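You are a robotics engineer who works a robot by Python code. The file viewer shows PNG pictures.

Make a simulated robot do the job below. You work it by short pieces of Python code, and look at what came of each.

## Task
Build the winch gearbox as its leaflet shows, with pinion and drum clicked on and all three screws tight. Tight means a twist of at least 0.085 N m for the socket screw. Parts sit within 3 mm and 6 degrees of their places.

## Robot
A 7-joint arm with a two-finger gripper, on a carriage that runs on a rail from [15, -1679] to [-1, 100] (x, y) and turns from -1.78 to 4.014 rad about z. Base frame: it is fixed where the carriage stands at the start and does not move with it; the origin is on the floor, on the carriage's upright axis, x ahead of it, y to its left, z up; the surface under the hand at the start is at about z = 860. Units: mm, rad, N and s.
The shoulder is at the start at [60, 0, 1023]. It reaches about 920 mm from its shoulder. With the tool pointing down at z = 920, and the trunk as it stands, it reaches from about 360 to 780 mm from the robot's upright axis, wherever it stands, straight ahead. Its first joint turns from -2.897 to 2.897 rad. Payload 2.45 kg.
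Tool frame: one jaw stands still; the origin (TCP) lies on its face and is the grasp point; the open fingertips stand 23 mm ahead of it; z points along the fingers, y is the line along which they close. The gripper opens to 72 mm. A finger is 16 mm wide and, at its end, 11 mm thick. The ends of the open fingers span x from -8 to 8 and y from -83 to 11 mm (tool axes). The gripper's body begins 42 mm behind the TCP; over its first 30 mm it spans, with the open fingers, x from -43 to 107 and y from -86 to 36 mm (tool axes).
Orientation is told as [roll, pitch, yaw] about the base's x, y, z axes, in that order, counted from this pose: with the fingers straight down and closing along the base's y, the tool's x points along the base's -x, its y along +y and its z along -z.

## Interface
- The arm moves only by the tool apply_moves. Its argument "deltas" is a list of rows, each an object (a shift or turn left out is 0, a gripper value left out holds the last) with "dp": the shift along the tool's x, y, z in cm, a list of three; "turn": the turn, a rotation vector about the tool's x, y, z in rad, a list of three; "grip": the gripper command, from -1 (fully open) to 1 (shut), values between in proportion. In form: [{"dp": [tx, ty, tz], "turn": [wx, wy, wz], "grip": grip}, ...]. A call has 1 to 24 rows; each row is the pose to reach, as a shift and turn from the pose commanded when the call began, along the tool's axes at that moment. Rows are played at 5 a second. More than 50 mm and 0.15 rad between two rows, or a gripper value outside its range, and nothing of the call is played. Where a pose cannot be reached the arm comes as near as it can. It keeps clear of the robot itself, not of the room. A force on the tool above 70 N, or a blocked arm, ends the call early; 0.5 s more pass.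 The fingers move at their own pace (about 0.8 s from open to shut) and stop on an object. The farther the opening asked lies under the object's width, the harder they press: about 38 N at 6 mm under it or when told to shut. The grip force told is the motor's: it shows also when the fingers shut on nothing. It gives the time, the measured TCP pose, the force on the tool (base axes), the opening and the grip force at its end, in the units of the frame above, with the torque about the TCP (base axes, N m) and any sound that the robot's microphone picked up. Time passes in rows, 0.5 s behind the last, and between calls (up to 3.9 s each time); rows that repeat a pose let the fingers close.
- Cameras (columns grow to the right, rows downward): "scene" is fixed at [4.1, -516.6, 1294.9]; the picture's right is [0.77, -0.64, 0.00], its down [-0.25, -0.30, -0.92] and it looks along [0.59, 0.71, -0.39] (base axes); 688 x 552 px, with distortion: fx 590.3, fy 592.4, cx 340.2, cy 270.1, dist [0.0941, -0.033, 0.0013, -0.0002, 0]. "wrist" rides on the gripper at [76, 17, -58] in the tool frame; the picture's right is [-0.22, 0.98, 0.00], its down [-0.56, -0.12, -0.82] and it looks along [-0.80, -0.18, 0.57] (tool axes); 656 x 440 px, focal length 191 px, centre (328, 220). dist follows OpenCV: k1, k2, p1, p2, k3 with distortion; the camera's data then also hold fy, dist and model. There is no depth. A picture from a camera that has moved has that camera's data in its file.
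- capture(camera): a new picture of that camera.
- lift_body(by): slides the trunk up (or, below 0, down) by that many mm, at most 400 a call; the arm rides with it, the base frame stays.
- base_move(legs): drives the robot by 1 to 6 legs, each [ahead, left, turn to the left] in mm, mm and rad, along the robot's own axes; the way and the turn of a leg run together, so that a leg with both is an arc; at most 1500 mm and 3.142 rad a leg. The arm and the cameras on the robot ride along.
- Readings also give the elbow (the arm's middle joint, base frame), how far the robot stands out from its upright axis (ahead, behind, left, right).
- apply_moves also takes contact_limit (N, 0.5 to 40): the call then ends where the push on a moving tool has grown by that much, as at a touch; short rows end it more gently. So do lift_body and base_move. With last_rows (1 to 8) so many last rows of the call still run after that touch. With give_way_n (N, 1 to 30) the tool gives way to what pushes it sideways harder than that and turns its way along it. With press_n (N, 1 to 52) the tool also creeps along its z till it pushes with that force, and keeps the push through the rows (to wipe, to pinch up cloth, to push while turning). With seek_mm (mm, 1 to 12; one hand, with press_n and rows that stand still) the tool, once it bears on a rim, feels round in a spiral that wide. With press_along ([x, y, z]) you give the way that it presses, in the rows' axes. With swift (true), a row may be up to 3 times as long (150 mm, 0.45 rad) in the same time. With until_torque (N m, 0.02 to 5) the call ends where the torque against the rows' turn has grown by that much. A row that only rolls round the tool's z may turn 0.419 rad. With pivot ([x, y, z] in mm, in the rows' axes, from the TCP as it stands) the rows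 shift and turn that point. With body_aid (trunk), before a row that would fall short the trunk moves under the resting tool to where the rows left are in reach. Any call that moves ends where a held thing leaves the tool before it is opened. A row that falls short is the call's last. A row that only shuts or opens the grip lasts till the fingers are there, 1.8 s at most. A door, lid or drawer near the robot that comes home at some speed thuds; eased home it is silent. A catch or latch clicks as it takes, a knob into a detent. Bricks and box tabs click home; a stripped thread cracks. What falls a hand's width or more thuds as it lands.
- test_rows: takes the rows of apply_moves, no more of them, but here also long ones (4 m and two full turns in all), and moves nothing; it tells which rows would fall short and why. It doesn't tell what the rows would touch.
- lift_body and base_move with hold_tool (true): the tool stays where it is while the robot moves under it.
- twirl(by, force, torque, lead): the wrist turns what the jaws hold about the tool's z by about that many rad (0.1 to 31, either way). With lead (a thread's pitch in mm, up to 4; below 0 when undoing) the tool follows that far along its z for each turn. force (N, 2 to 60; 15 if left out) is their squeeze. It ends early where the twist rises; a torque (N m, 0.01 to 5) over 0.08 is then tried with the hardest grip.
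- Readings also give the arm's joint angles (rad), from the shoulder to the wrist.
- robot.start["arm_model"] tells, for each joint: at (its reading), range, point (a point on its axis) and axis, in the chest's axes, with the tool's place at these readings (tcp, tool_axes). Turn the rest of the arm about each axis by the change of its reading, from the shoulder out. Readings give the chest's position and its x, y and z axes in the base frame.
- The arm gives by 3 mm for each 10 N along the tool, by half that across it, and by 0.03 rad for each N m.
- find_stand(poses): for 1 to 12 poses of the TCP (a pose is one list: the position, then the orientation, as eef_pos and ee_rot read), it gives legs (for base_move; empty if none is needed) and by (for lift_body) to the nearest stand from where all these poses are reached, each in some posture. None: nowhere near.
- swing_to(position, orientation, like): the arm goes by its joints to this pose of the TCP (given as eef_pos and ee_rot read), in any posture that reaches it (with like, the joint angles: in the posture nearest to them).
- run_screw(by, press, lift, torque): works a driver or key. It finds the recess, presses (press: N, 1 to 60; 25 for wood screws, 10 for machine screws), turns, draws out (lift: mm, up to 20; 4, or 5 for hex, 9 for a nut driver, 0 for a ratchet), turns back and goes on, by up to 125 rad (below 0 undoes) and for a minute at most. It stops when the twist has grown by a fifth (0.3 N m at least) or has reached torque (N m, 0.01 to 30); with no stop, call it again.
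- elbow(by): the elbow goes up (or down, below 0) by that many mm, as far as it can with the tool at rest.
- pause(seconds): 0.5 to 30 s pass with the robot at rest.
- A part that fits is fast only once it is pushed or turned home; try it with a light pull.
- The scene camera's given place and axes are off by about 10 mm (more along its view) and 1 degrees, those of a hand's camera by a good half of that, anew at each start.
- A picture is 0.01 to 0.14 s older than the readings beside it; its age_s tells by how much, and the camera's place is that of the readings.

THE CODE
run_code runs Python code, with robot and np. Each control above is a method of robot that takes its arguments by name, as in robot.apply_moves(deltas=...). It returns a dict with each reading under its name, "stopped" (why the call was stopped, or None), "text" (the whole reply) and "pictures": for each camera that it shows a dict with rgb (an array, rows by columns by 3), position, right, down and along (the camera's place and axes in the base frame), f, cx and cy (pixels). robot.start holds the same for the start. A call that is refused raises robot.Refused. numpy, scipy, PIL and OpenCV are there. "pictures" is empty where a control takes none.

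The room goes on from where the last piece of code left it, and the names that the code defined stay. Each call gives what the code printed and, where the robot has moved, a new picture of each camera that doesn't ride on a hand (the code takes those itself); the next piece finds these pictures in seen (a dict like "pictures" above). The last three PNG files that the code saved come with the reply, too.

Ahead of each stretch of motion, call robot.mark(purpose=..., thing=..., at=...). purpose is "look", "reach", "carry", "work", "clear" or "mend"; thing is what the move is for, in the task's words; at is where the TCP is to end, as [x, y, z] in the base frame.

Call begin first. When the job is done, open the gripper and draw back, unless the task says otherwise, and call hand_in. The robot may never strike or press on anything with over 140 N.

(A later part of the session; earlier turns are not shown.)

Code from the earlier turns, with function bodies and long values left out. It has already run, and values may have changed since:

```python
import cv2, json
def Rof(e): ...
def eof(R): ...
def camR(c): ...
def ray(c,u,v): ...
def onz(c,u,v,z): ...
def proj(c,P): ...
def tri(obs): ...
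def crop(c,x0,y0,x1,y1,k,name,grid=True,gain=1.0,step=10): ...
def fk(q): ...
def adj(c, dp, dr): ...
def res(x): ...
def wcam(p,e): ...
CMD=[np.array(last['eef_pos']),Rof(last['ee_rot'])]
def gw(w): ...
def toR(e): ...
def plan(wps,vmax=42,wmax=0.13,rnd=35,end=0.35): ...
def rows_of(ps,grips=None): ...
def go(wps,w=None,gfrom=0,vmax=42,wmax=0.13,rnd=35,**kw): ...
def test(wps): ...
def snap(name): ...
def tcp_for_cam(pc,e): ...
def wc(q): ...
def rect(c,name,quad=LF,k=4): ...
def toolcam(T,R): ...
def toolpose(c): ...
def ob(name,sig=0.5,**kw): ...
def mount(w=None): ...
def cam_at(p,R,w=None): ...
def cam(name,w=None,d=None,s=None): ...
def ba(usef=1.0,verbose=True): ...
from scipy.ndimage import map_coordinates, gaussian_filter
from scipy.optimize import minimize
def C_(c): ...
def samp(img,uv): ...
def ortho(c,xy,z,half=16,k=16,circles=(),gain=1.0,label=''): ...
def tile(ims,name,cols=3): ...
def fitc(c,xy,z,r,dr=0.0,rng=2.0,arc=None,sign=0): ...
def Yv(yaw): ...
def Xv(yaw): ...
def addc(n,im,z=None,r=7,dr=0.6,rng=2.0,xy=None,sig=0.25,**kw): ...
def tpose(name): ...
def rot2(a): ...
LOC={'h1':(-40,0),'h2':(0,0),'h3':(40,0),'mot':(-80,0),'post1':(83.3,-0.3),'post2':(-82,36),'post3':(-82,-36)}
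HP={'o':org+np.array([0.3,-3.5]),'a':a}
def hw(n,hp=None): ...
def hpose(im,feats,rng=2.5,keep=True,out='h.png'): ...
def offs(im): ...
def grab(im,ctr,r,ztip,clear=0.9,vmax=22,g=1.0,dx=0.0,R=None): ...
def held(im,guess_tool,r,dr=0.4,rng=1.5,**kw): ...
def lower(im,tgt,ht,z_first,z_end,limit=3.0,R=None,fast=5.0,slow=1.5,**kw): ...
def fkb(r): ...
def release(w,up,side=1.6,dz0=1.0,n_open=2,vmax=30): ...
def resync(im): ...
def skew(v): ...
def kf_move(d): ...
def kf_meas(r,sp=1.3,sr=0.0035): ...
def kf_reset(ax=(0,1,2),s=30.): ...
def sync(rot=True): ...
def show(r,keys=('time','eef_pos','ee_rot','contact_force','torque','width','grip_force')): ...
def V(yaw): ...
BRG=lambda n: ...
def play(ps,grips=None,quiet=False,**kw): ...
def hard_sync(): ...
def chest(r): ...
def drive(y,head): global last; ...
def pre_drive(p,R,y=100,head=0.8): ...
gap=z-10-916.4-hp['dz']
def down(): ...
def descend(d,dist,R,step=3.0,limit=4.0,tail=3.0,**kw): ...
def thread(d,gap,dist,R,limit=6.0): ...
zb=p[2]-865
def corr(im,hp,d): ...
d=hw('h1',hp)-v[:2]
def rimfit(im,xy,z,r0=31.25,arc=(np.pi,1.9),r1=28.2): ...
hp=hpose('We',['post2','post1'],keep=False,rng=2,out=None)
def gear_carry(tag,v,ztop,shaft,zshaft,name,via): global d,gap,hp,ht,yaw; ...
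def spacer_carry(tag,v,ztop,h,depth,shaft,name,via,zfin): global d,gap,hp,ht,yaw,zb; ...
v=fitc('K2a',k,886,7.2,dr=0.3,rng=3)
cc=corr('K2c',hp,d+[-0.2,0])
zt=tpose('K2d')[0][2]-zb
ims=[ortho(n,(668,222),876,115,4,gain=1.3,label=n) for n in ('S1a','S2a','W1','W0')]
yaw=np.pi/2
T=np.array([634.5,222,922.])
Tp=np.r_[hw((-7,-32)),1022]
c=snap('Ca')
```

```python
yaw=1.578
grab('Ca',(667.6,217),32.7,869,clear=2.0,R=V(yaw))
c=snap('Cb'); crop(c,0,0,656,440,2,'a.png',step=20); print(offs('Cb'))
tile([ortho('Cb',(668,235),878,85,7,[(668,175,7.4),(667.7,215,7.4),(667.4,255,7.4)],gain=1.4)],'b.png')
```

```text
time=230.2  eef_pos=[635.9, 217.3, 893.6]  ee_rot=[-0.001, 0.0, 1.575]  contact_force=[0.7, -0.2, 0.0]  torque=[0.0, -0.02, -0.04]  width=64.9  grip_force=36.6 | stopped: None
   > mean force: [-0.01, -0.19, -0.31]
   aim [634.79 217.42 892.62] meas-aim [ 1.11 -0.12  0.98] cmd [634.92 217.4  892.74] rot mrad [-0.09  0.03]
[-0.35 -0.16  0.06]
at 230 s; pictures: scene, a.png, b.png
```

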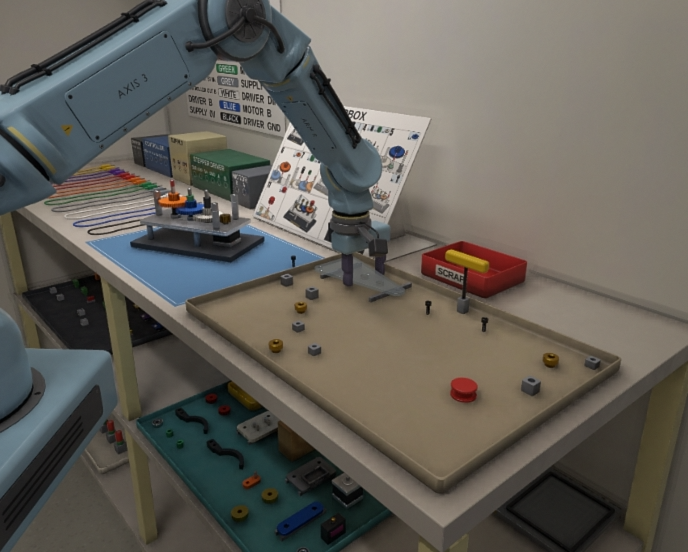

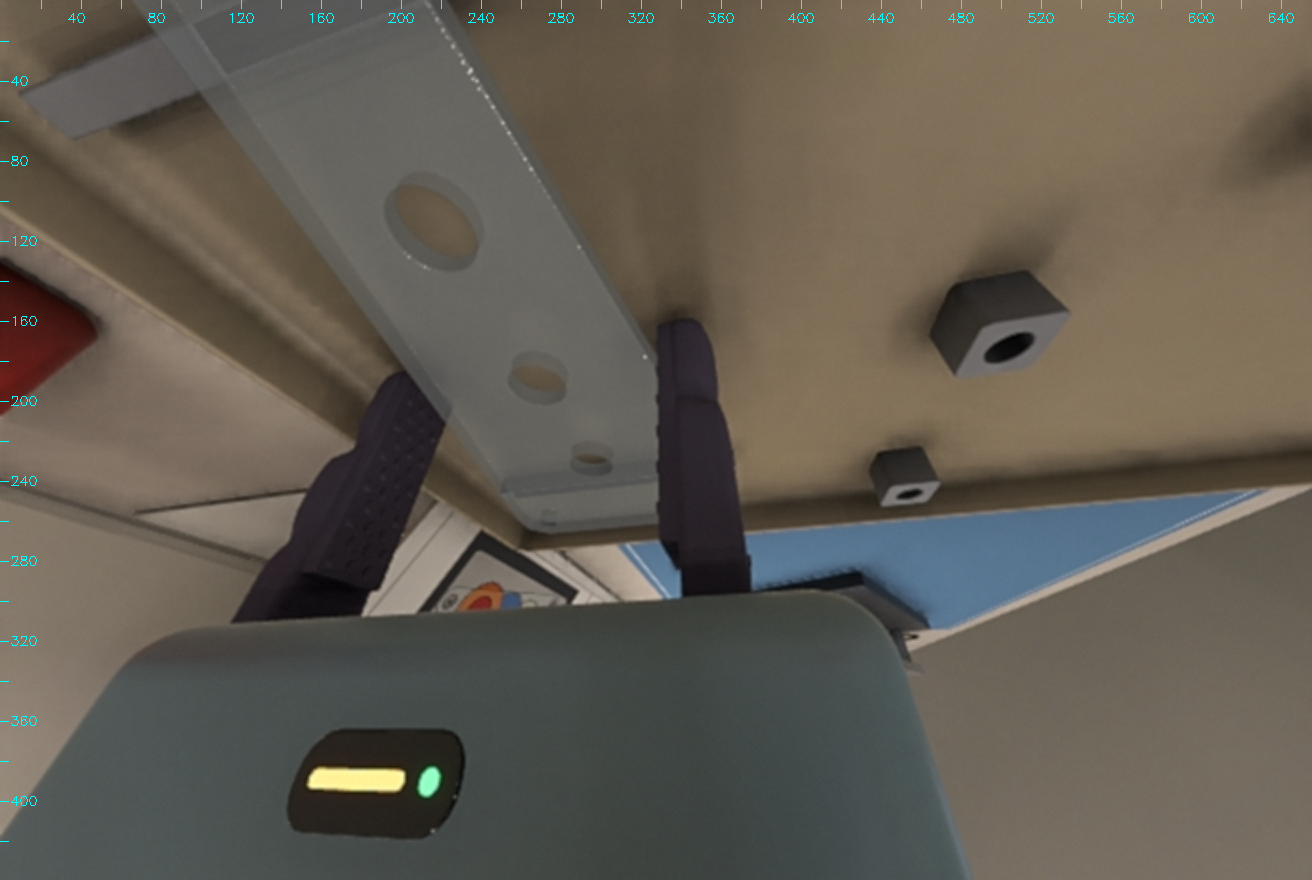

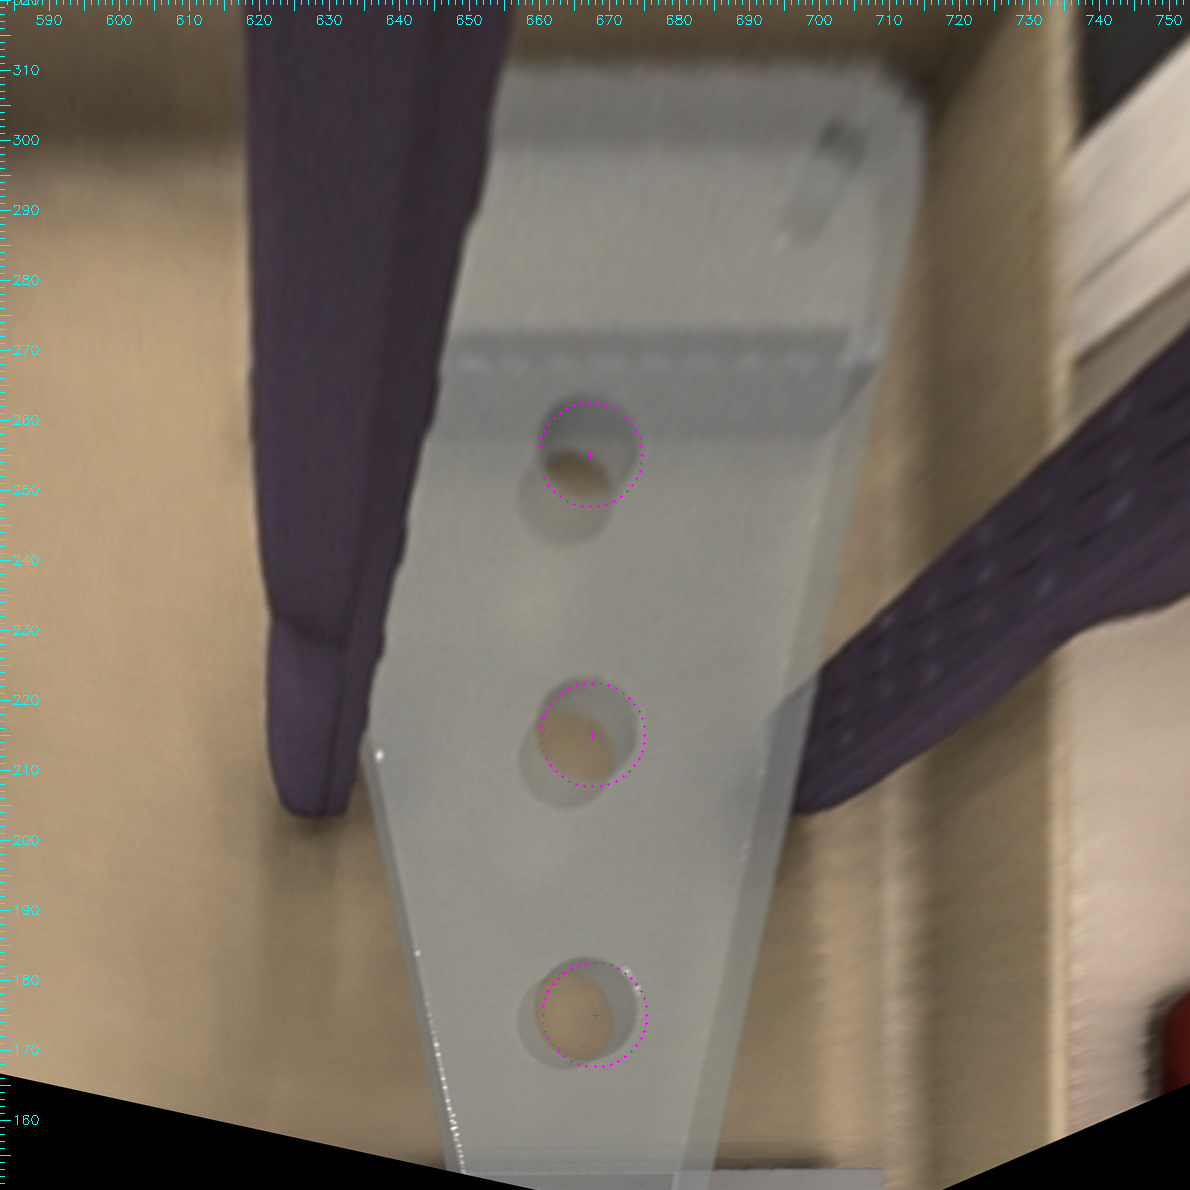

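```python
def platefit(im,o,a,z,r=7.5,th=5.0,free=(0,1,2,3,4,5),tilt=(0,0),holes=(-40,0,40)):
    c=C_(im); img=gaussian_filter(c['rgb'].astype(float),(0.6,0.6,0)); t=np.linspace(0,2*np.pi,80,endpoint=False); U=np.c_[np.cos(t),np.sin(t)]
    def sc(x):
        s=0
        for u in holes:
            ctr=x[:2]+u*np.array([np.cos(x[2]/80),np.sin(x[2]/80)])
            for zz in (x[3],x[3]-x[5]):
                f=lambda rr:samp(img,proj(c,np.c_[ctr+rr*U,np.full(len(t),zz)]))
                s+=np.mean(np.sqrt(np.linalg.norm(f(x[4]+.45)-f(x[4]-.45),axis=1)+.5))
        return -s
    x=np.array([o[0],o[1],a*80,z,r,th]); fr=list(free)
    def g(y): q=x.copy(); q[fr]=y; return sc(q)
    for s_ in (0.5,0.25):
        y=minimize(g,x[fr],method='Nelder-Mead',options={'initial_simplex':x[fr]+np.r_[np.zeros((1,len(fr))),np.eye(len(fr))*s_],'xatol':.01,'maxiter':800}).x; x[fr]=y
    x[2]/=80; print('plate',x[:2],'a %.4f'%x[2],'z %.2f r %.2f th %.2f'%tuple(x[3:])); return x
xa=platefit('Ca',(667.3,214.5),-1.563,877.5); xb=platefit('Cb',(667.1,215.7),-1.568,878)
p,R=tpose('Cb'); PL={'o':R.T@(np.r_[xb[:2],xb[3]]-p),'u':R.T@np.array([np.cos(xb[2]),np.sin(xb[2]),0])}; print(PL['o'],PL['u']*1000)
cs=[(*(xb[:2]+u*np.array([np.cos(xb[2]),np.sin(xb[2])])),xb[4],zz) for u in (-40,0,40) for zz in (xb[3],xb[3]-xb[5])]
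tile([ortho('Cb',xb[:2],xb[3],52,11,cs,gain=1.5)],'b.png')
```

```text
plate [667.58 214.21] a -1.5657 z 877.67 r 7.38 th 4.88
plate [666.68 215.68] a -1.5741 z 878.30 r 7.34 th 5.02
[  1.73 -32.09  14.52] [999.96   8.64   0.14]
at 230 s; pictures: b.png
```

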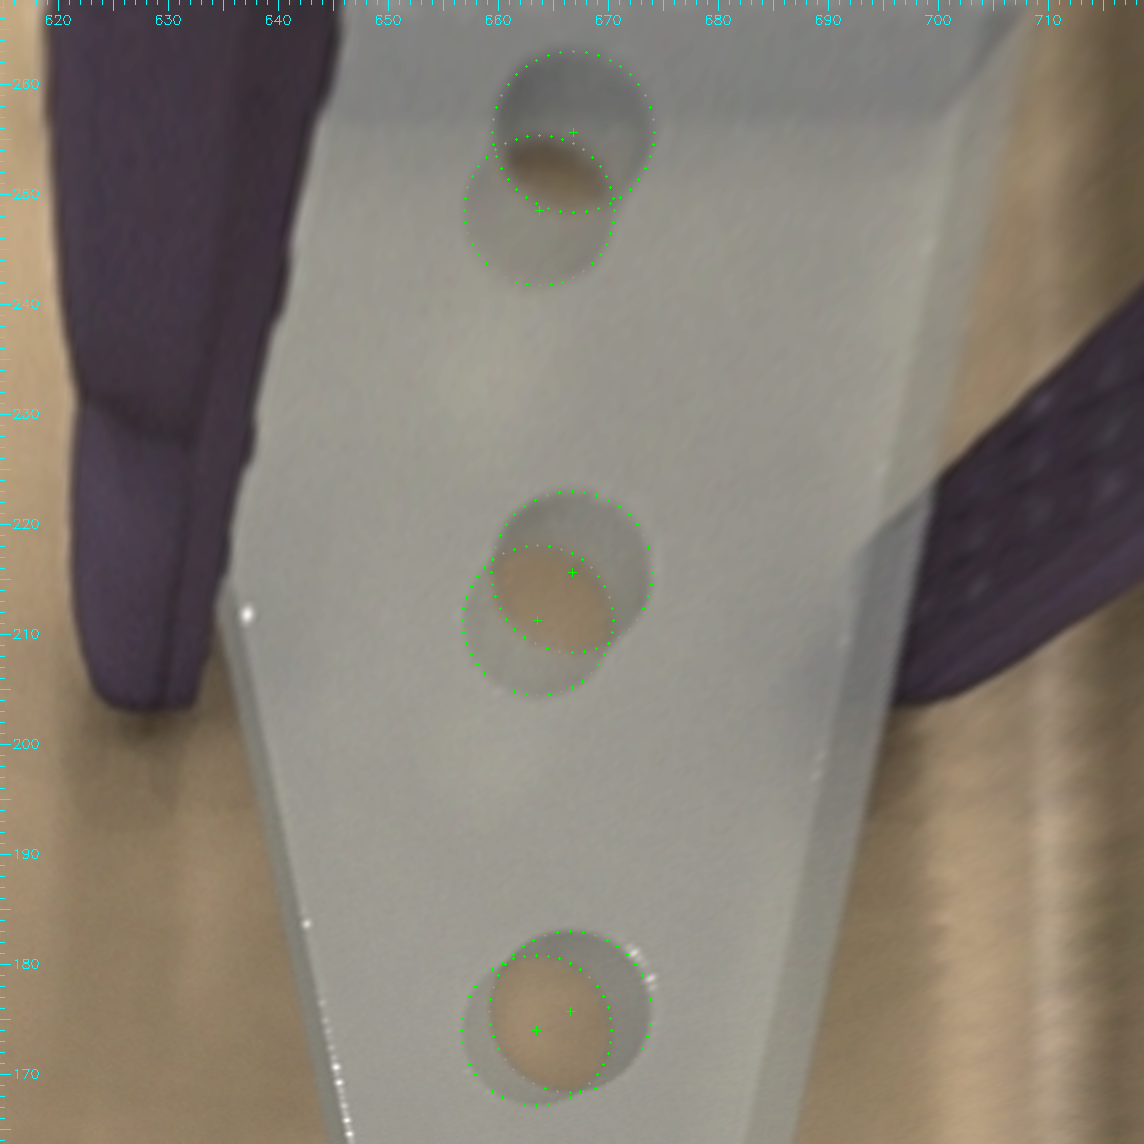

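```python
HP.update(o=np.array([533.9,607.05]),a=2.0655)
yaw=HP['a']-np.pi+0.0086; Rp=V(yaw); t=np.r_[hw('h2'),1000+5]-Rp@PL['o']; print(t)
robot.mark(purpose='carry',thing='cover plate',at=[t[0],t[1],987.6])
p=CMD[0].copy()
go([(p+[-2,0,55],V(1.578)),([612,290,1028],V(0.9)),([t[0],t[1]-15,1032],Rp),(t,Rp)],vmax=38,wmax=0.14,rnd=25)
c=snap('Cc'); crop(c,0,0,656,440,2,'a.png',step=20)
p,R=tpose('Cc'); g=p+R@PL['o']; u=R@PL['u']; xc=platefit('Cc',g[:2],np.arctan2(u[1],u[0]),g[2],r=7.35,free=(0,1,2,3))
print('in tool',R.T@(np.r_[xc[:2],xc[3]]-p),'ang err',xc[2]-np.arctan2(u[1],u[0]),offs('Cc'))
def pcs(x): return [(*(x[:2]+u*np.array([np.cos(x[2]),np.sin(x[2])])),x[4],zz) for u in (-40,0,40) for zz in (x[3],x[3]-x[5])]
tile([ortho('Cc',xc[:2],xc[3],52,11,pcs(xc),gain=1.2)],'b.png')
```

```text
[ 562.84  621.01 1019.52]
time=235.3  eef_pos=[561.3, 621.2, 1019.0]  ee_rot=[0.002, -0.002, -1.066]  contact_force=[0.4, -1.1, -0.2]  torque=[0.03, 0.0, -0.03]  width=64.9  grip_force=36.4 | stopped: None
   aim [ 562.84  621.01 1019.52] meas-aim [-1.54  0.19 -0.52] cmd [ 562.64  621.04 1019.45] rot mrad [ 0.08 -0.11]
plate [532.1  607.46] a 2.0703 z 1004.81 r 7.35 th 5.00
in tool [  1.74 -32.02  14.37] ang err 0.003068573127424923 [-1.72  0.4  -0.19]
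at 235 s; pictures: scene, a.png, b.png
```

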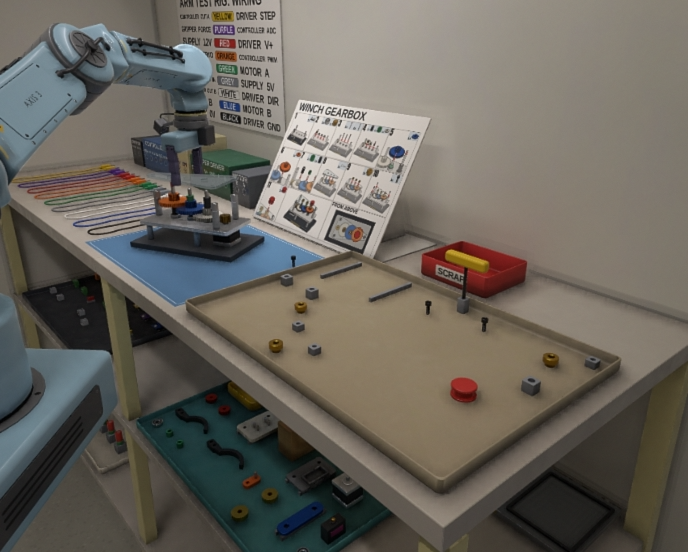

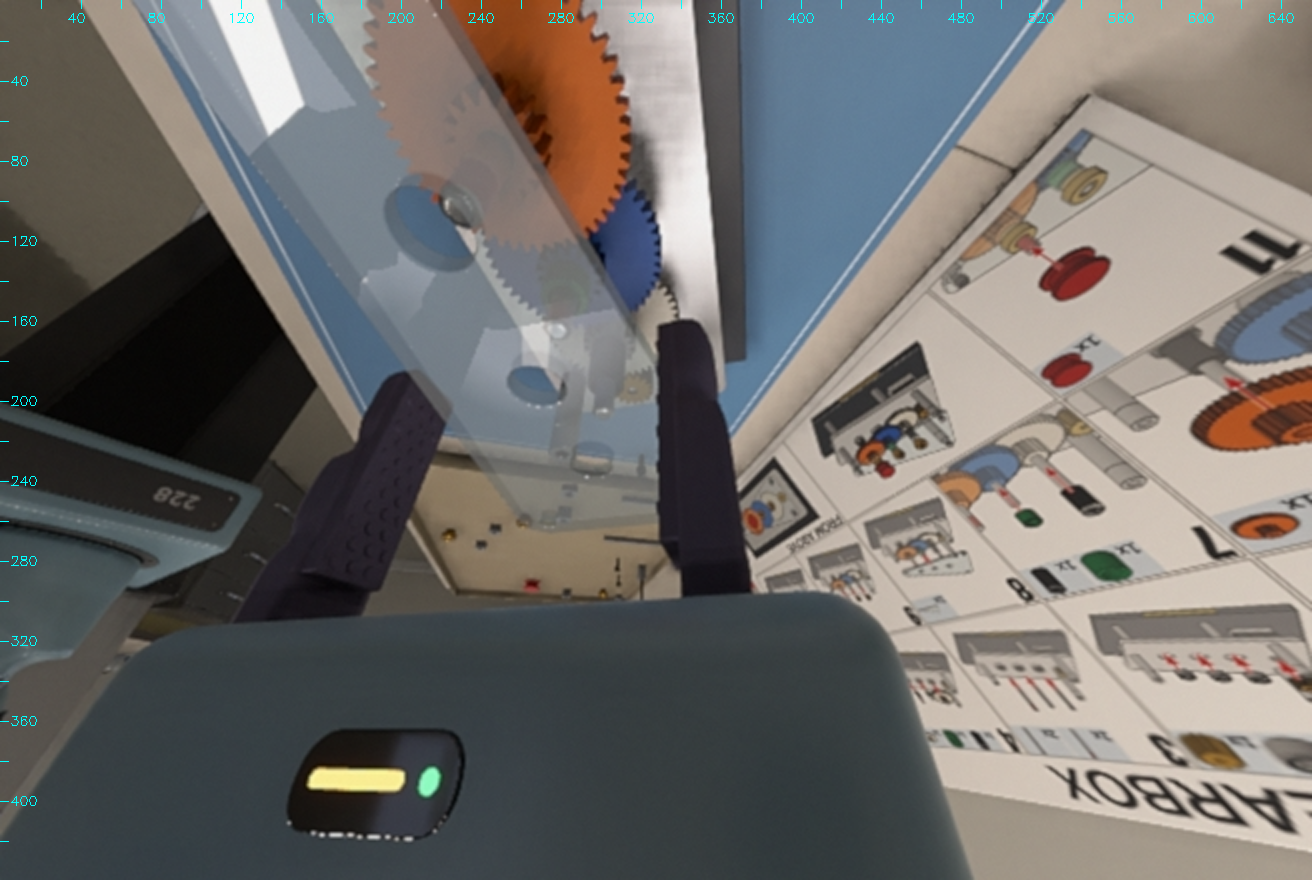

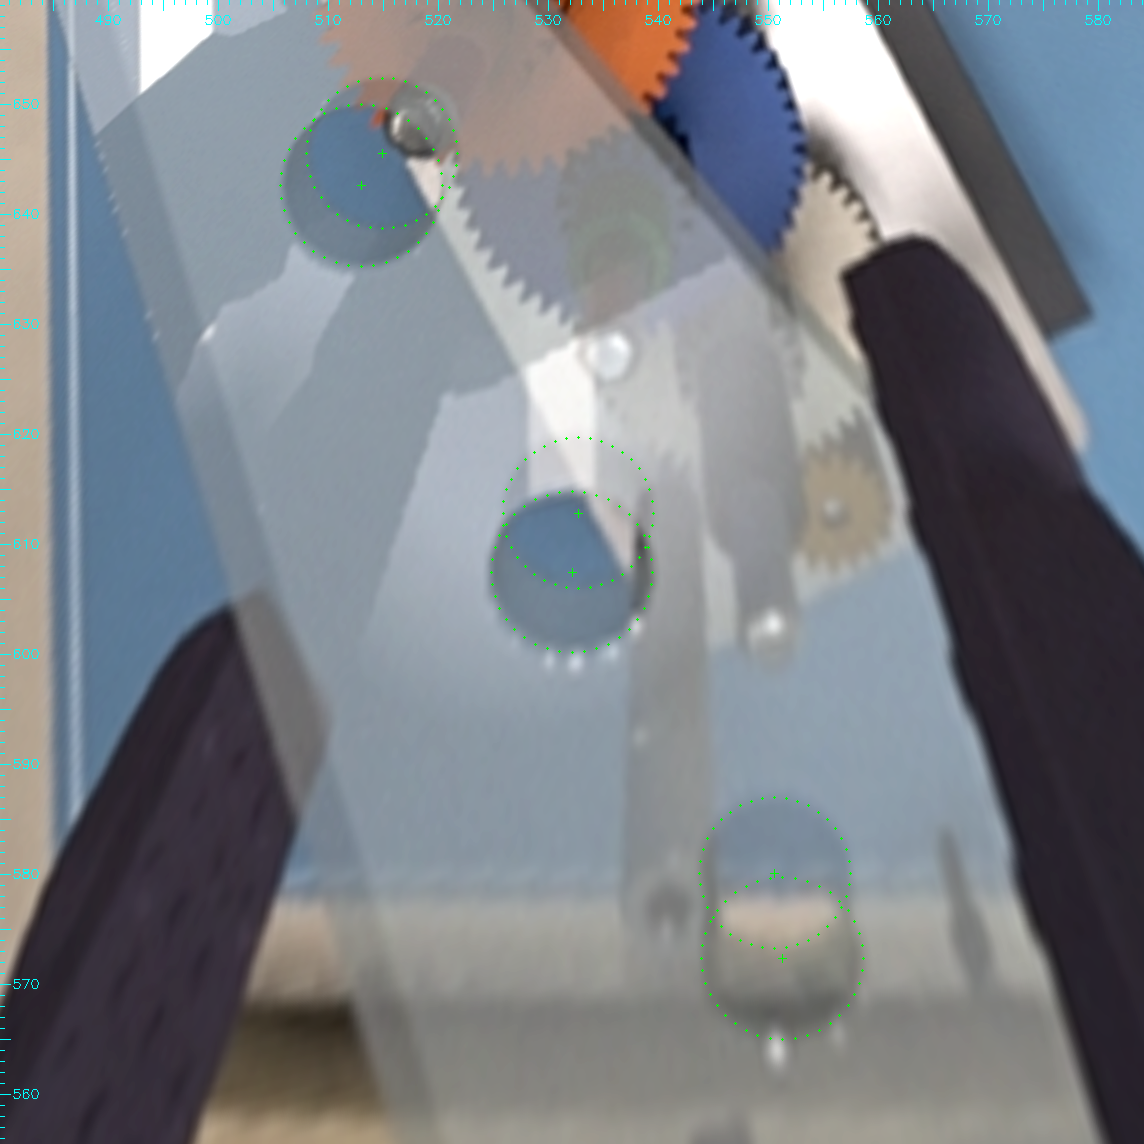

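```python
yaw-=0.003; Rp=V(yaw)
descend((0.5,-0.1),28.3,Rp,step=4.5,limit=5,tail=4)
c=snap('Cd'); crop(c,100,0,460,330,3,'a.png',step=20)
p,R=tpose('Cd'); g=p+R@PL['o']; u=R@PL['u']; xd=platefit('Cd',g[:2],np.arctan2(u[1],u[0]),g[2],r=7.35,free=(0,1,2,3))
print('in tool',R.T@(np.r_[xd[:2],xd[3]]-p),'ang err',xd[2]-np.arctan2(u[1],u[0]),offs('Cd'))
tile([ortho('Cd',hw(n),z,12,18,[(*hw(n),2.5),(*hw(n),4,z-1.5),(*hw(n),4,xd[3]),(*(xd[:2]+LOC[n][0]*np.array([np.cos(xd[2]),np.sin(xd[2])])),7.35,xd[3])],gain=1.3,label=n) for n,z in (('h3',995.5),('h2',982),('h1',982))]+
 [ortho('Cd',hw(n),xd[3],12,18,[(*hw(n),4),(*(xd[:2]+LOC[n][0]*np.array([np.cos(xd[2]),np.sin(xd[2])])),7.35,xd[3])],gain=1.3,label=n) for n in ('h3','h2','h1')],'b.png')
```

```text
time=237.5  eef_pos=[563.3, 619.7, 991.0]  ee_rot=[0.002, -0.002, -1.065]  contact_force=[-0.2, 0.0, -0.8]  torque=[0.05, 0.0, 0.0]  width=64.9  grip_force=36.3 | stopped: None
   aim [563.14 620.94 991.15] meas-aim [ 0.16 -1.24 -0.15] cmd [563.12 620.81 991.13] rot mrad [ 0.07 -0.07]
plate [533.56 605.71] a 2.0717 z 975.84 r 7.35 th 5.00
in tool [  1.56 -32.21  14.69] ang err 0.003335172410357856 [-0.67 -0.82 -0.55]
at 237 s; pictures: scene, a.png, b.png
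```

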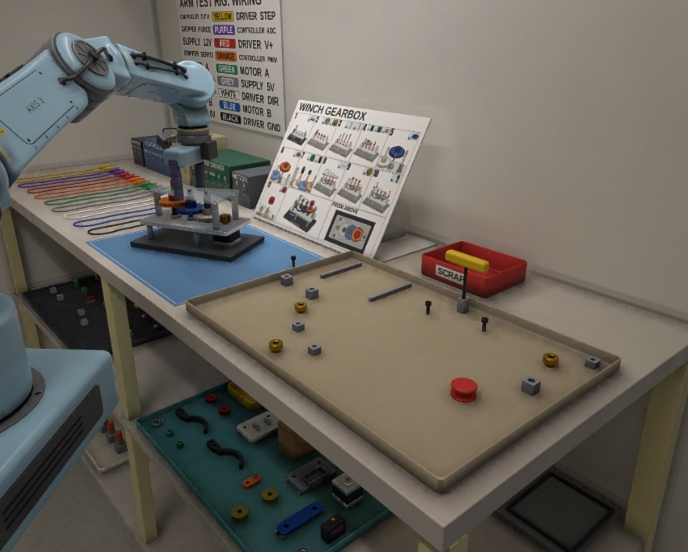

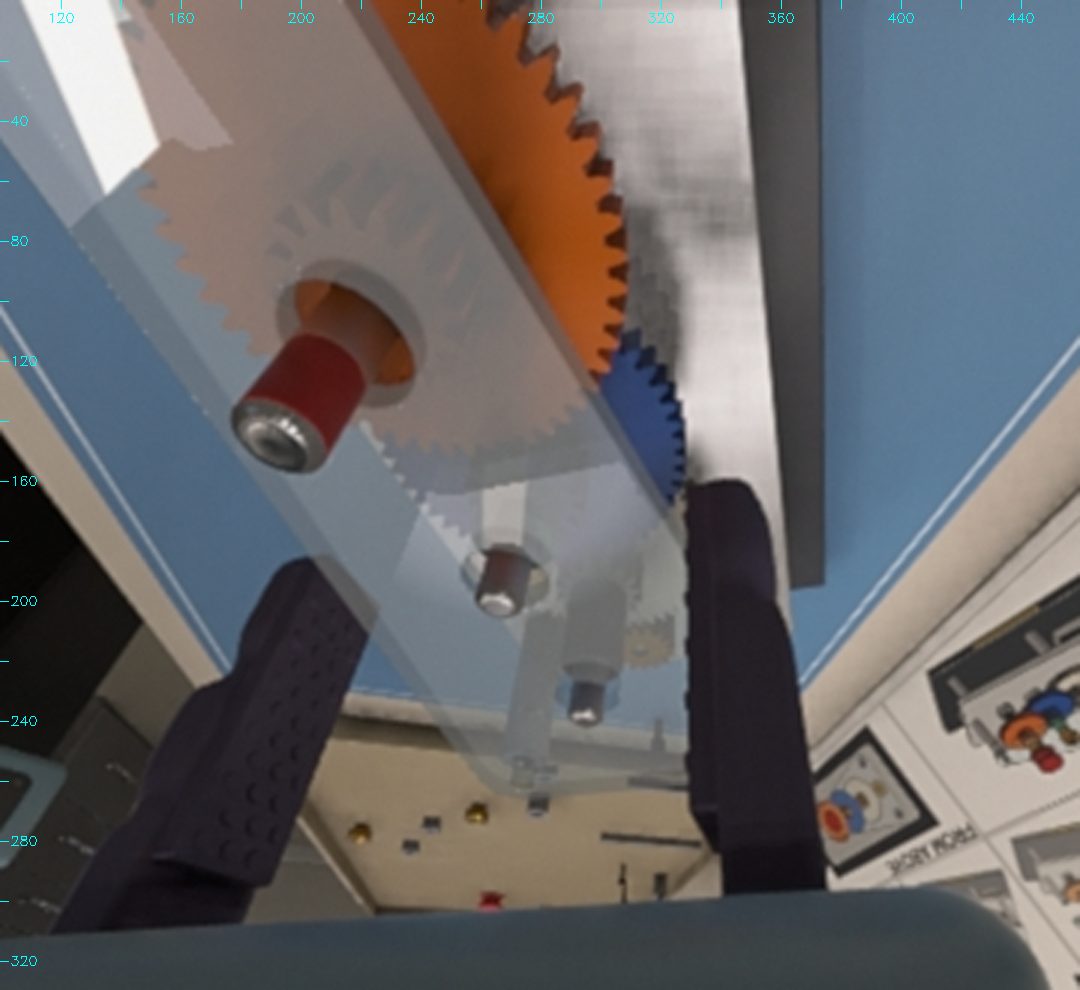

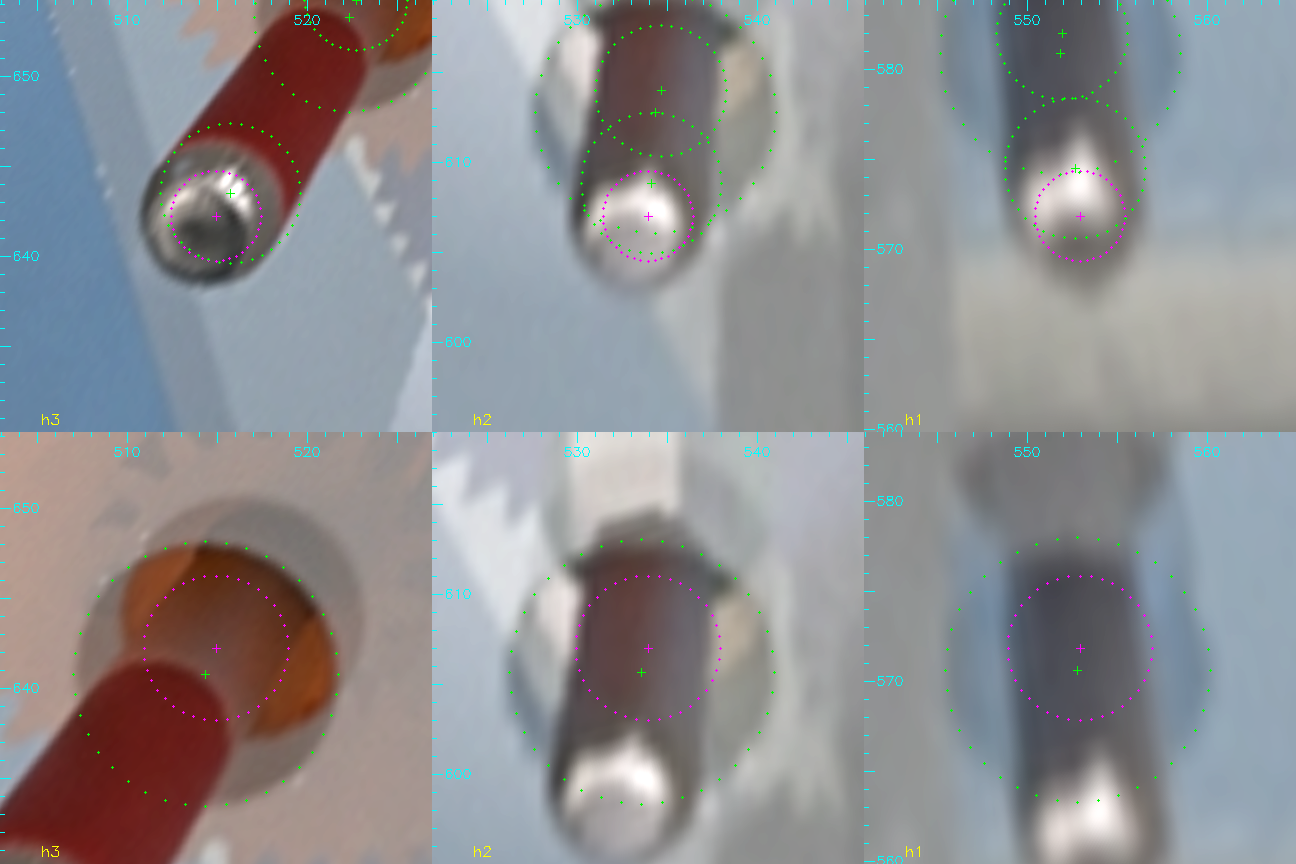

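```python
def shaftfit(im,hp0=None,z0=978):
    """housing x, y, angle and dz from the shafts' outlines and tips"""
    c=C_(im); img=gaussian_filter(c['rgb'].astype(float),(0.6,0.6,0)); o=np.array(c['position']); hp0=hp0 or HP
    def sc(x):
        hp={'o':x[:2],'a':x[2]/80}; s=0
        for n,zt in (('h3',995.5),('h2',982),('h1',982)):
            q=hw(n,hp); dv=q-o[:2]; L=np.linalg.norm(dv); dv/=L; nv=np.array([-dv[1],dv[0]]); zs=np.linspace(z0,zt-2,12)+x[3]
            for sg in (-1,1):
                e=sg*nv*np.sqrt(1-(4/L)**2)-dv*4/L
                f=lambda rr:samp(img,proj(c,np.c_[np.tile(q+rr*e,(12,1)),zs]))
                s+=np.mean(np.sqrt(np.linalg.norm(f(4.35)-f(3.65),axis=1)+.5))*(2 if n=='h3' else 1)
        return -s+((x[2]/80-hp0['a'])/0.002)**2*0.1
    x=np.array([*hp0['o'],hp0['a']*80,0.0]); g=lambda y:sc(np.r_[y,0])
    y=x[:3]
    for s_ in (0.6,0.3): y=minimize(g,y,method='Nelder-Mead',options={'initial_simplex':y+np.r_[np.zeros((1,3)),np.eye(3)*s_],'xatol':.005}).x
    print('shafts',y[:2],'a %.4f'%(y[2]/80)); return {'o':y[:2],'a':y[2]/80,'dz':0}
hd=shaftfit('Cd'); print(hd['o']-xd[:2],hd['a']-xd[2])
yaw-=0.008; Rp=V(yaw); T=CMD[0]+[0.1,0.5,-1.3]
play([(T,Rp)]*2)
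c=snap('Ce'); p,R=tpose('Ce'); g=p+R@PL['o']; u=R@PL['u']; xe=platefit('Ce',g[:2],np.arctan2(u[1],u[0])+0.003,g[2],r=7.35,free=(0,1,2,3))
he=shaftfit('Ce',z0=977); print('need',he['o']-xe[:2],he['a']-xe[2],offs('Ce'))
def plateview(im,x,hp,name='b.png'):
    tile([ortho(im,hw(n,hp),z,12,18,[(*hw(n,hp),2.5),(*hw(n,hp),4,z-1.5)],gain=1.3,label=n) for n,z in (('h3',995.5),('h2',982),('h1',982))]+
 [ortho(im,hw(n,hp),x[3],12,18,[(*hw(n,hp),4),(*(x[:2]+LOC[n][0]*np.array([np.cos(x[2]),np.sin(x[2])])),7.35,x[3])],gain=1.3,label=n) for n in ('h3','h2','h1')],name)
plateview('Ce',xe,he)
```

```text
shafts [533.27 606.26] a 2.0715
[-0.29  0.55] -0.00018869541551058688
time=238.1  eef_pos=[562.9, 621.5, 988.6]  ee_rot=[0.001, -0.001, -1.075]  contact_force=[0.1, -0.5, 0.9]  torque=[-0.03, 0.02, -0.01]  width=64.9  grip_force=36.3 | stopped: None
   aim [563.22 621.31 989.83] meas-aim [-0.32  0.19 -1.23] cmd [563.16 621.33 989.69] rot mrad [ 0.01 -0.07]
plate [534.14 606.88] a 2.0616 z 974.08 r 7.35 th 5.00
shafts [533.66 606.71] a 2.0713
need [-0.47 -0.17] 0.009672721641102555 [ 0.04 -0.44 -0.98]
at 238 s; pictures: scene, b.png
```

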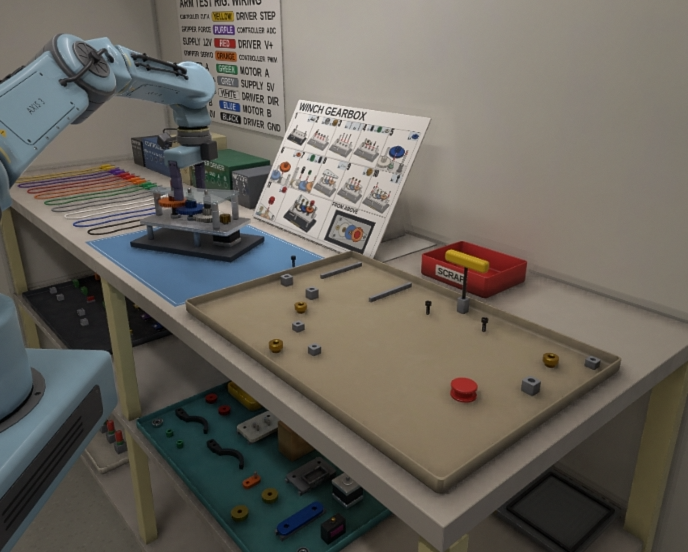

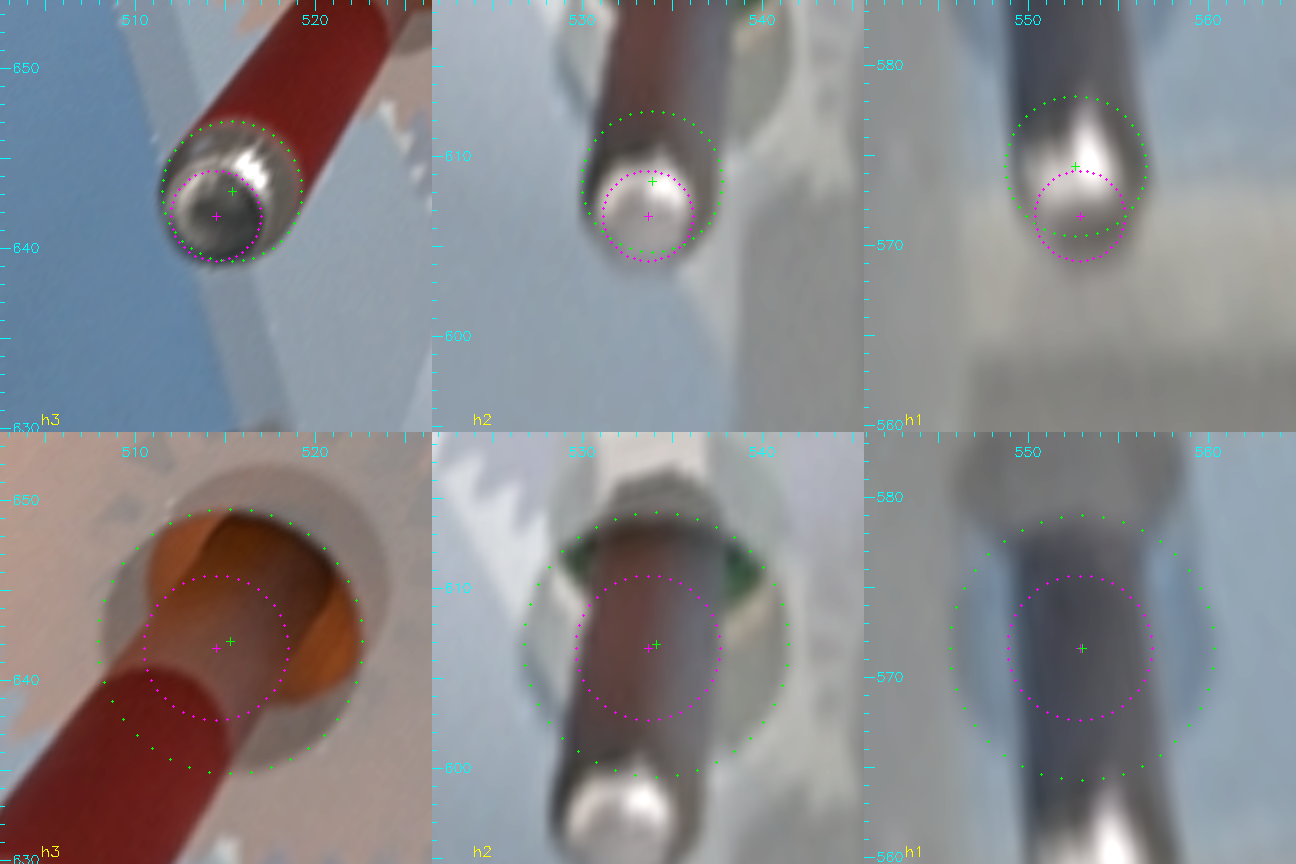

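```python
def edgeline(im,hp,v0,us,z,rng=3,axis=0):
    c=C_(im); img=gaussian_filter(c['rgb'].astype(float),(0.6,0.6,0)); out=[]
    for u in us:
        vs=v0+np.arange(-rng,rng,0.05); acc=0
        for du in (-1,0,1):
            P=np.array([np.r_[hw((u+du,v) if axis==0 else (v,u+du),hp),z] for v in vs]); acc=acc+samp(img,proj(c,P))
        g=np.linalg.norm(np.gradient(acc,axis=0),axis=1); g=gaussian_filter(g,4); w=np.maximum(g-0.6*g.max(),0); out.append((vs*w).sum()/w.sum())
    k=np.polyfit(us,out,1); print(im,'edge',np.round(out,2),'slope %.4f'%k[0],'at0 %.2f'%k[1]); return k
def oloc(im,hp,z,uv=(0,0),half=110,k=5):
    c=C_(im); n=int(2*half*k); g=(np.arange(n)+.5)/k-half; U,Vv=np.meshgrid(uv[0]+g,uv[1]-g); XY=hp['o']+np.c_[U.ravel(),Vv.ravel()]@rot2(hp['a']).T
    q=proj(c,np.c_[XY,np.full(len(XY),z)]).astype(np.float32); a=cv2.remap(c['rgb'],q[:,0].reshape(n,n),q[:,1].reshape(n,n),cv2.INTER_CUBIC).copy()
    for t in range(-200,200,10):
        X=int((t-uv[0]+half)*k);Y=int((half-(t-uv[1]))*k); cv2.line(a,(X,0),(X,8),(0,255,255),1);cv2.line(a,(0,Y),(8,Y),(0,255,255),1)
        if t%20==0: cv2.putText(a,str(t),(X-12,22),0,.4,(0,255,255),1);cv2.putText(a,str(t),(10,Y+4),0,.4,(0,255,255),1)
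    return a
tile([oloc('Ce',HP,916.4,half=110,k=4),oloc('S2e',HP,916.4,half=110,k=4)],'a.png')
```

```text
at 238 s; pictures: a.png
```

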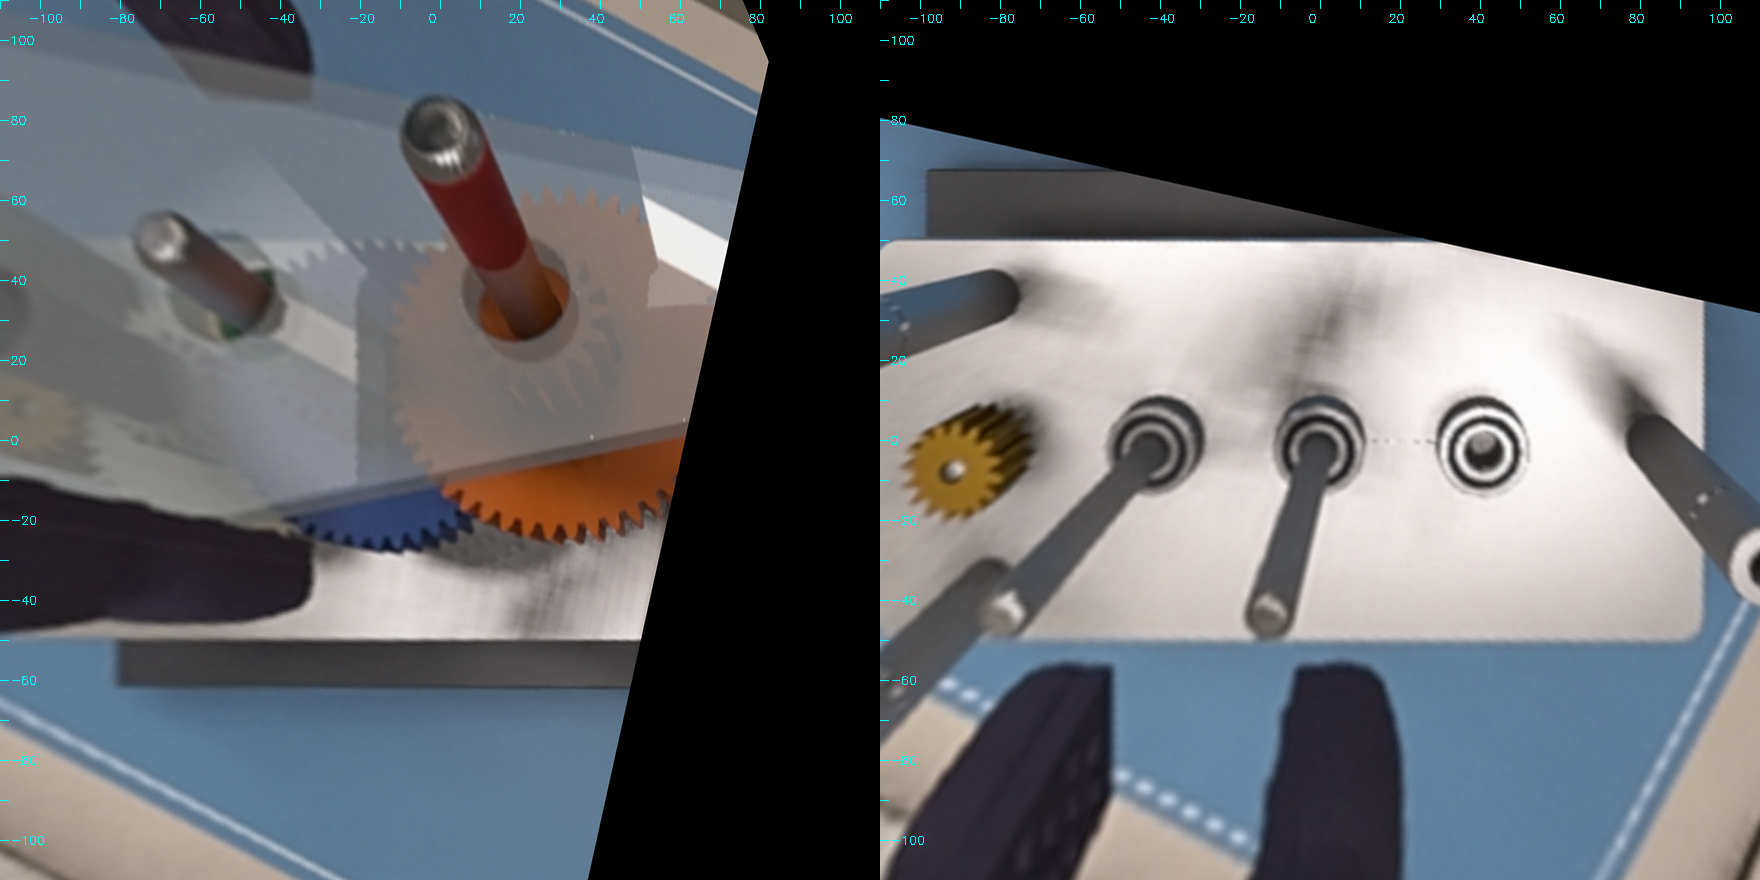

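```python
k=edgeline('Ce',HP,-50,np.arange(-75,46,12),916.4); kd=edgeline('Cd',HP,-50,np.arange(-75,46,12),916.4)
h=hpose('S2e',[BRG('h1'),BRG('h2'),BRG('h3'),'post2','post1'],keep=False,rng=2.5,out=None)
edgeline('S2e',h,-50,np.arange(-75,80,15),916.4+h['dz']); edgeline('S2e',h,50,np.arange(-95,10,15),916.4+h['dz'])
h=hpose('B3e',[BRG('h1'),'h2','post3'],keep=False,rng=2.5,out=None)
for im in ('Cd','Ce'):
    kk=kd if im=='Cd' else k; x=xd if im=='Cd' else xe
    print(im,'edge angle',HP['a']+kk[0],'plate',x[2],'v of plate centre',(rot2(-HP['a'])@(x[:2]-HP['o']))-[0,kk[1]+50])
```

```text
Ce edge [-49.77 -49.77 -49.86 -49.9  -49.87 -49.96 -49.92 -49.92 -49.95 -50.03
 -50.05] slope -0.0021 at0 -49.94
Cd edge [-49.4  -49.48 -49.53 -49.57 -49.58 -49.51 -49.61 -49.53 -49.55 -49.62
 -49.65] slope -0.0014 at0 -49.57
housing [533.68 607.14] a 2.0648 dz 0.16 change [-0.22  0.09] -0.0007 res [ 0.23 -0.08  0.36 -0.25 -0.01  0.1  -0.29  0.15 -0.3   0.07]
S2e edge [-48.47 -50.1  -50.01 -50.11 -49.66 -50.12 -50.21 -50.21 -50.2  -50.17
 -50.15] slope -0.0061 at0 -49.95
S2e edge [49.76 49.73 49.69 49.67 49.62 49.56 49.49] slope -0.0029 at0 49.50
housing [534.78 606.37] a 2.0574 dz -0.08 change [ 0.88 -0.68] -0.0081 res [-0.19 -0.09  0.11  0.03  0.08  0.07]
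Cd edge angle 2.0640900601442764 plate 2.0717060709683786 v of plate centre [-1.02  0.51]
Ce edge angle 2.063391493089419 plate 2.061577442333376 v of plate centre [-0.26 -0.19]
at 238 s; pictures: none, as the robot has not moved
```

```python
HP['a']=2.064; LOC['post1']=(83.25,0.0)
p=CMD[0].copy()
play([(p+[0,0,-z],Rp) for z in (0.7,1.4,2.1,2.8)],contact_limit=3)
c=snap('Cf'); p,R=tpose('Cf'); g=p+R@PL['o']; u=R@PL['u']; xf=platefit('Cf',g[:2],np.arctan2(u[1],u[0])+0.003,g[2],r=7.35,free=(0,1,2,3))
k=edgeline('Cf',HP,-50,np.arange(-75,46,12),916.4); print('edge angle',HP['a']+k[0],'uv',(rot2(-HP['a'])@(xf[:2]-HP['o']))-[0,k[1]+50],'bottom',xf[3]-5)
```

```text
time=239.5  eef_pos=[562.6, 621.5, 988.5]  ee_rot=[0.0, -0.002, -1.075]  contact_force=[-0.5, 0.3, 0.9]  torque=[-0.04, 0.04, -0.04]  width=64.9  grip_force=35.8 | stopped: stopped in row 4: the force on the tool changed by as much as was asked; the commanded pose now lies on the row's line, as far along as the tool got
   aim [563.16 621.33 988.5 ] meas-aim [-0.56  0.17  0.  ] cmd [563.02 621.37 988.5 ] rot mrad [ 0.   -0.06]
plate [533.84 606.87] a 2.0616 z 974.01 r 7.35 th 5.00
Cf edge [-49.78 -49.83 -49.88 -49.9  -49.99 -50.02 -50.02 -49.99 -50.   -50.02
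 -50.04] slope -0.0020 at0 -49.98
edge angle 2.062001583583202 uv [-0.13  0.12] bottom 969.0117614679732
at 240 s; pictures: scene
```

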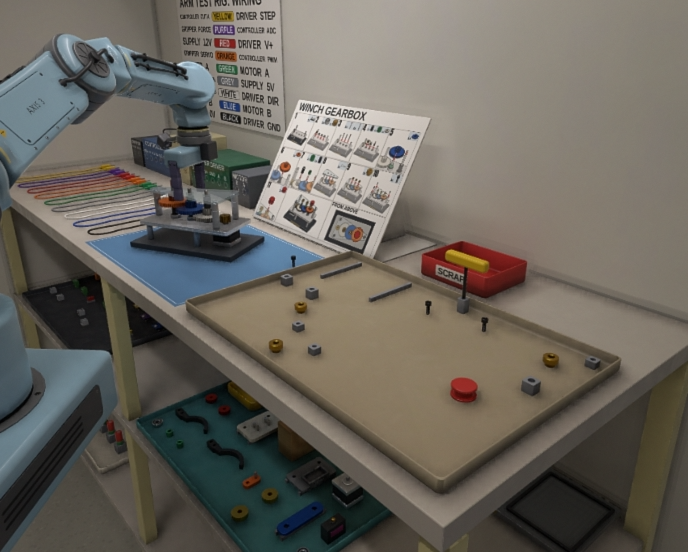

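```python
def release2(w,up,side=2.5,vmax=30,dz0=0.0):
    R=CMD[1].copy(); p=CMD[0].copy(); b=p+R[:,1]*side+[0,0,dz0]
    ps=[(p,R),(p,R),(b,R),(b+[0,0,1],R)]
    old=CMD[0].copy(); CMD[0]=b+[0,0,1]; ps2=plan([(b+[0,0,up],R)],vmax=vmax); CMD[0]=old
    return play(ps+ps2,[gw(w)]*len(ps+ps2))
robot.mark(purpose='clear',thing='cover plate',at=[565,622,1034])
release2(72.4,45,side=2.8)
c=snap('Cg'); crop(c,0,0,656,440,2,'a.png',step=20)
xg=platefit('Cg',HP['o'],2.062,973.6,r=7.35,free=(0,1,2,3))
k=edgeline('Cg',HP,-50,np.arange(-75,46,12),916.4); print('edge angle',HP['a']+k[0],'uv',(rot2(-HP['a'])@(xg[:2]-HP['o']))-[0,k[1]+50])
tile([oloc('Cg',HP,973.3,uv=(-20,0),half=80,k=7)],'b.png')
```

```text
time=241.5  eef_pos=[567.3, 623.6, 1035.3]  ee_rot=[0.001, -0.001, -1.075]  contact_force=[0.1, -0.4, -0.3]  torque=[-0.01, -0.01, 0.0]  width=71.9  grip_force=0.0 | stopped: None
   aim [ 565.48  622.7  1033.5 ] meas-aim [1.82 0.9  1.8 ] cmd [ 565.83  622.87 1034.16] rot mrad [ 0.03 -0.07]
plate [534.02 607.01] a 2.0638 z 974.41 r 7.35 th 5.00
Cg edge [-49.5  -50.05 -50.15 -50.21 -50.14 -50.13 -50.16 -50.17 -50.23 -50.22
 -50.21] slope -0.0034 at0 -50.16
edge angle 2.0606429720964106 uv [-0.09  0.07]
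at 242 s; pictures: scene, a.png, b.png
```

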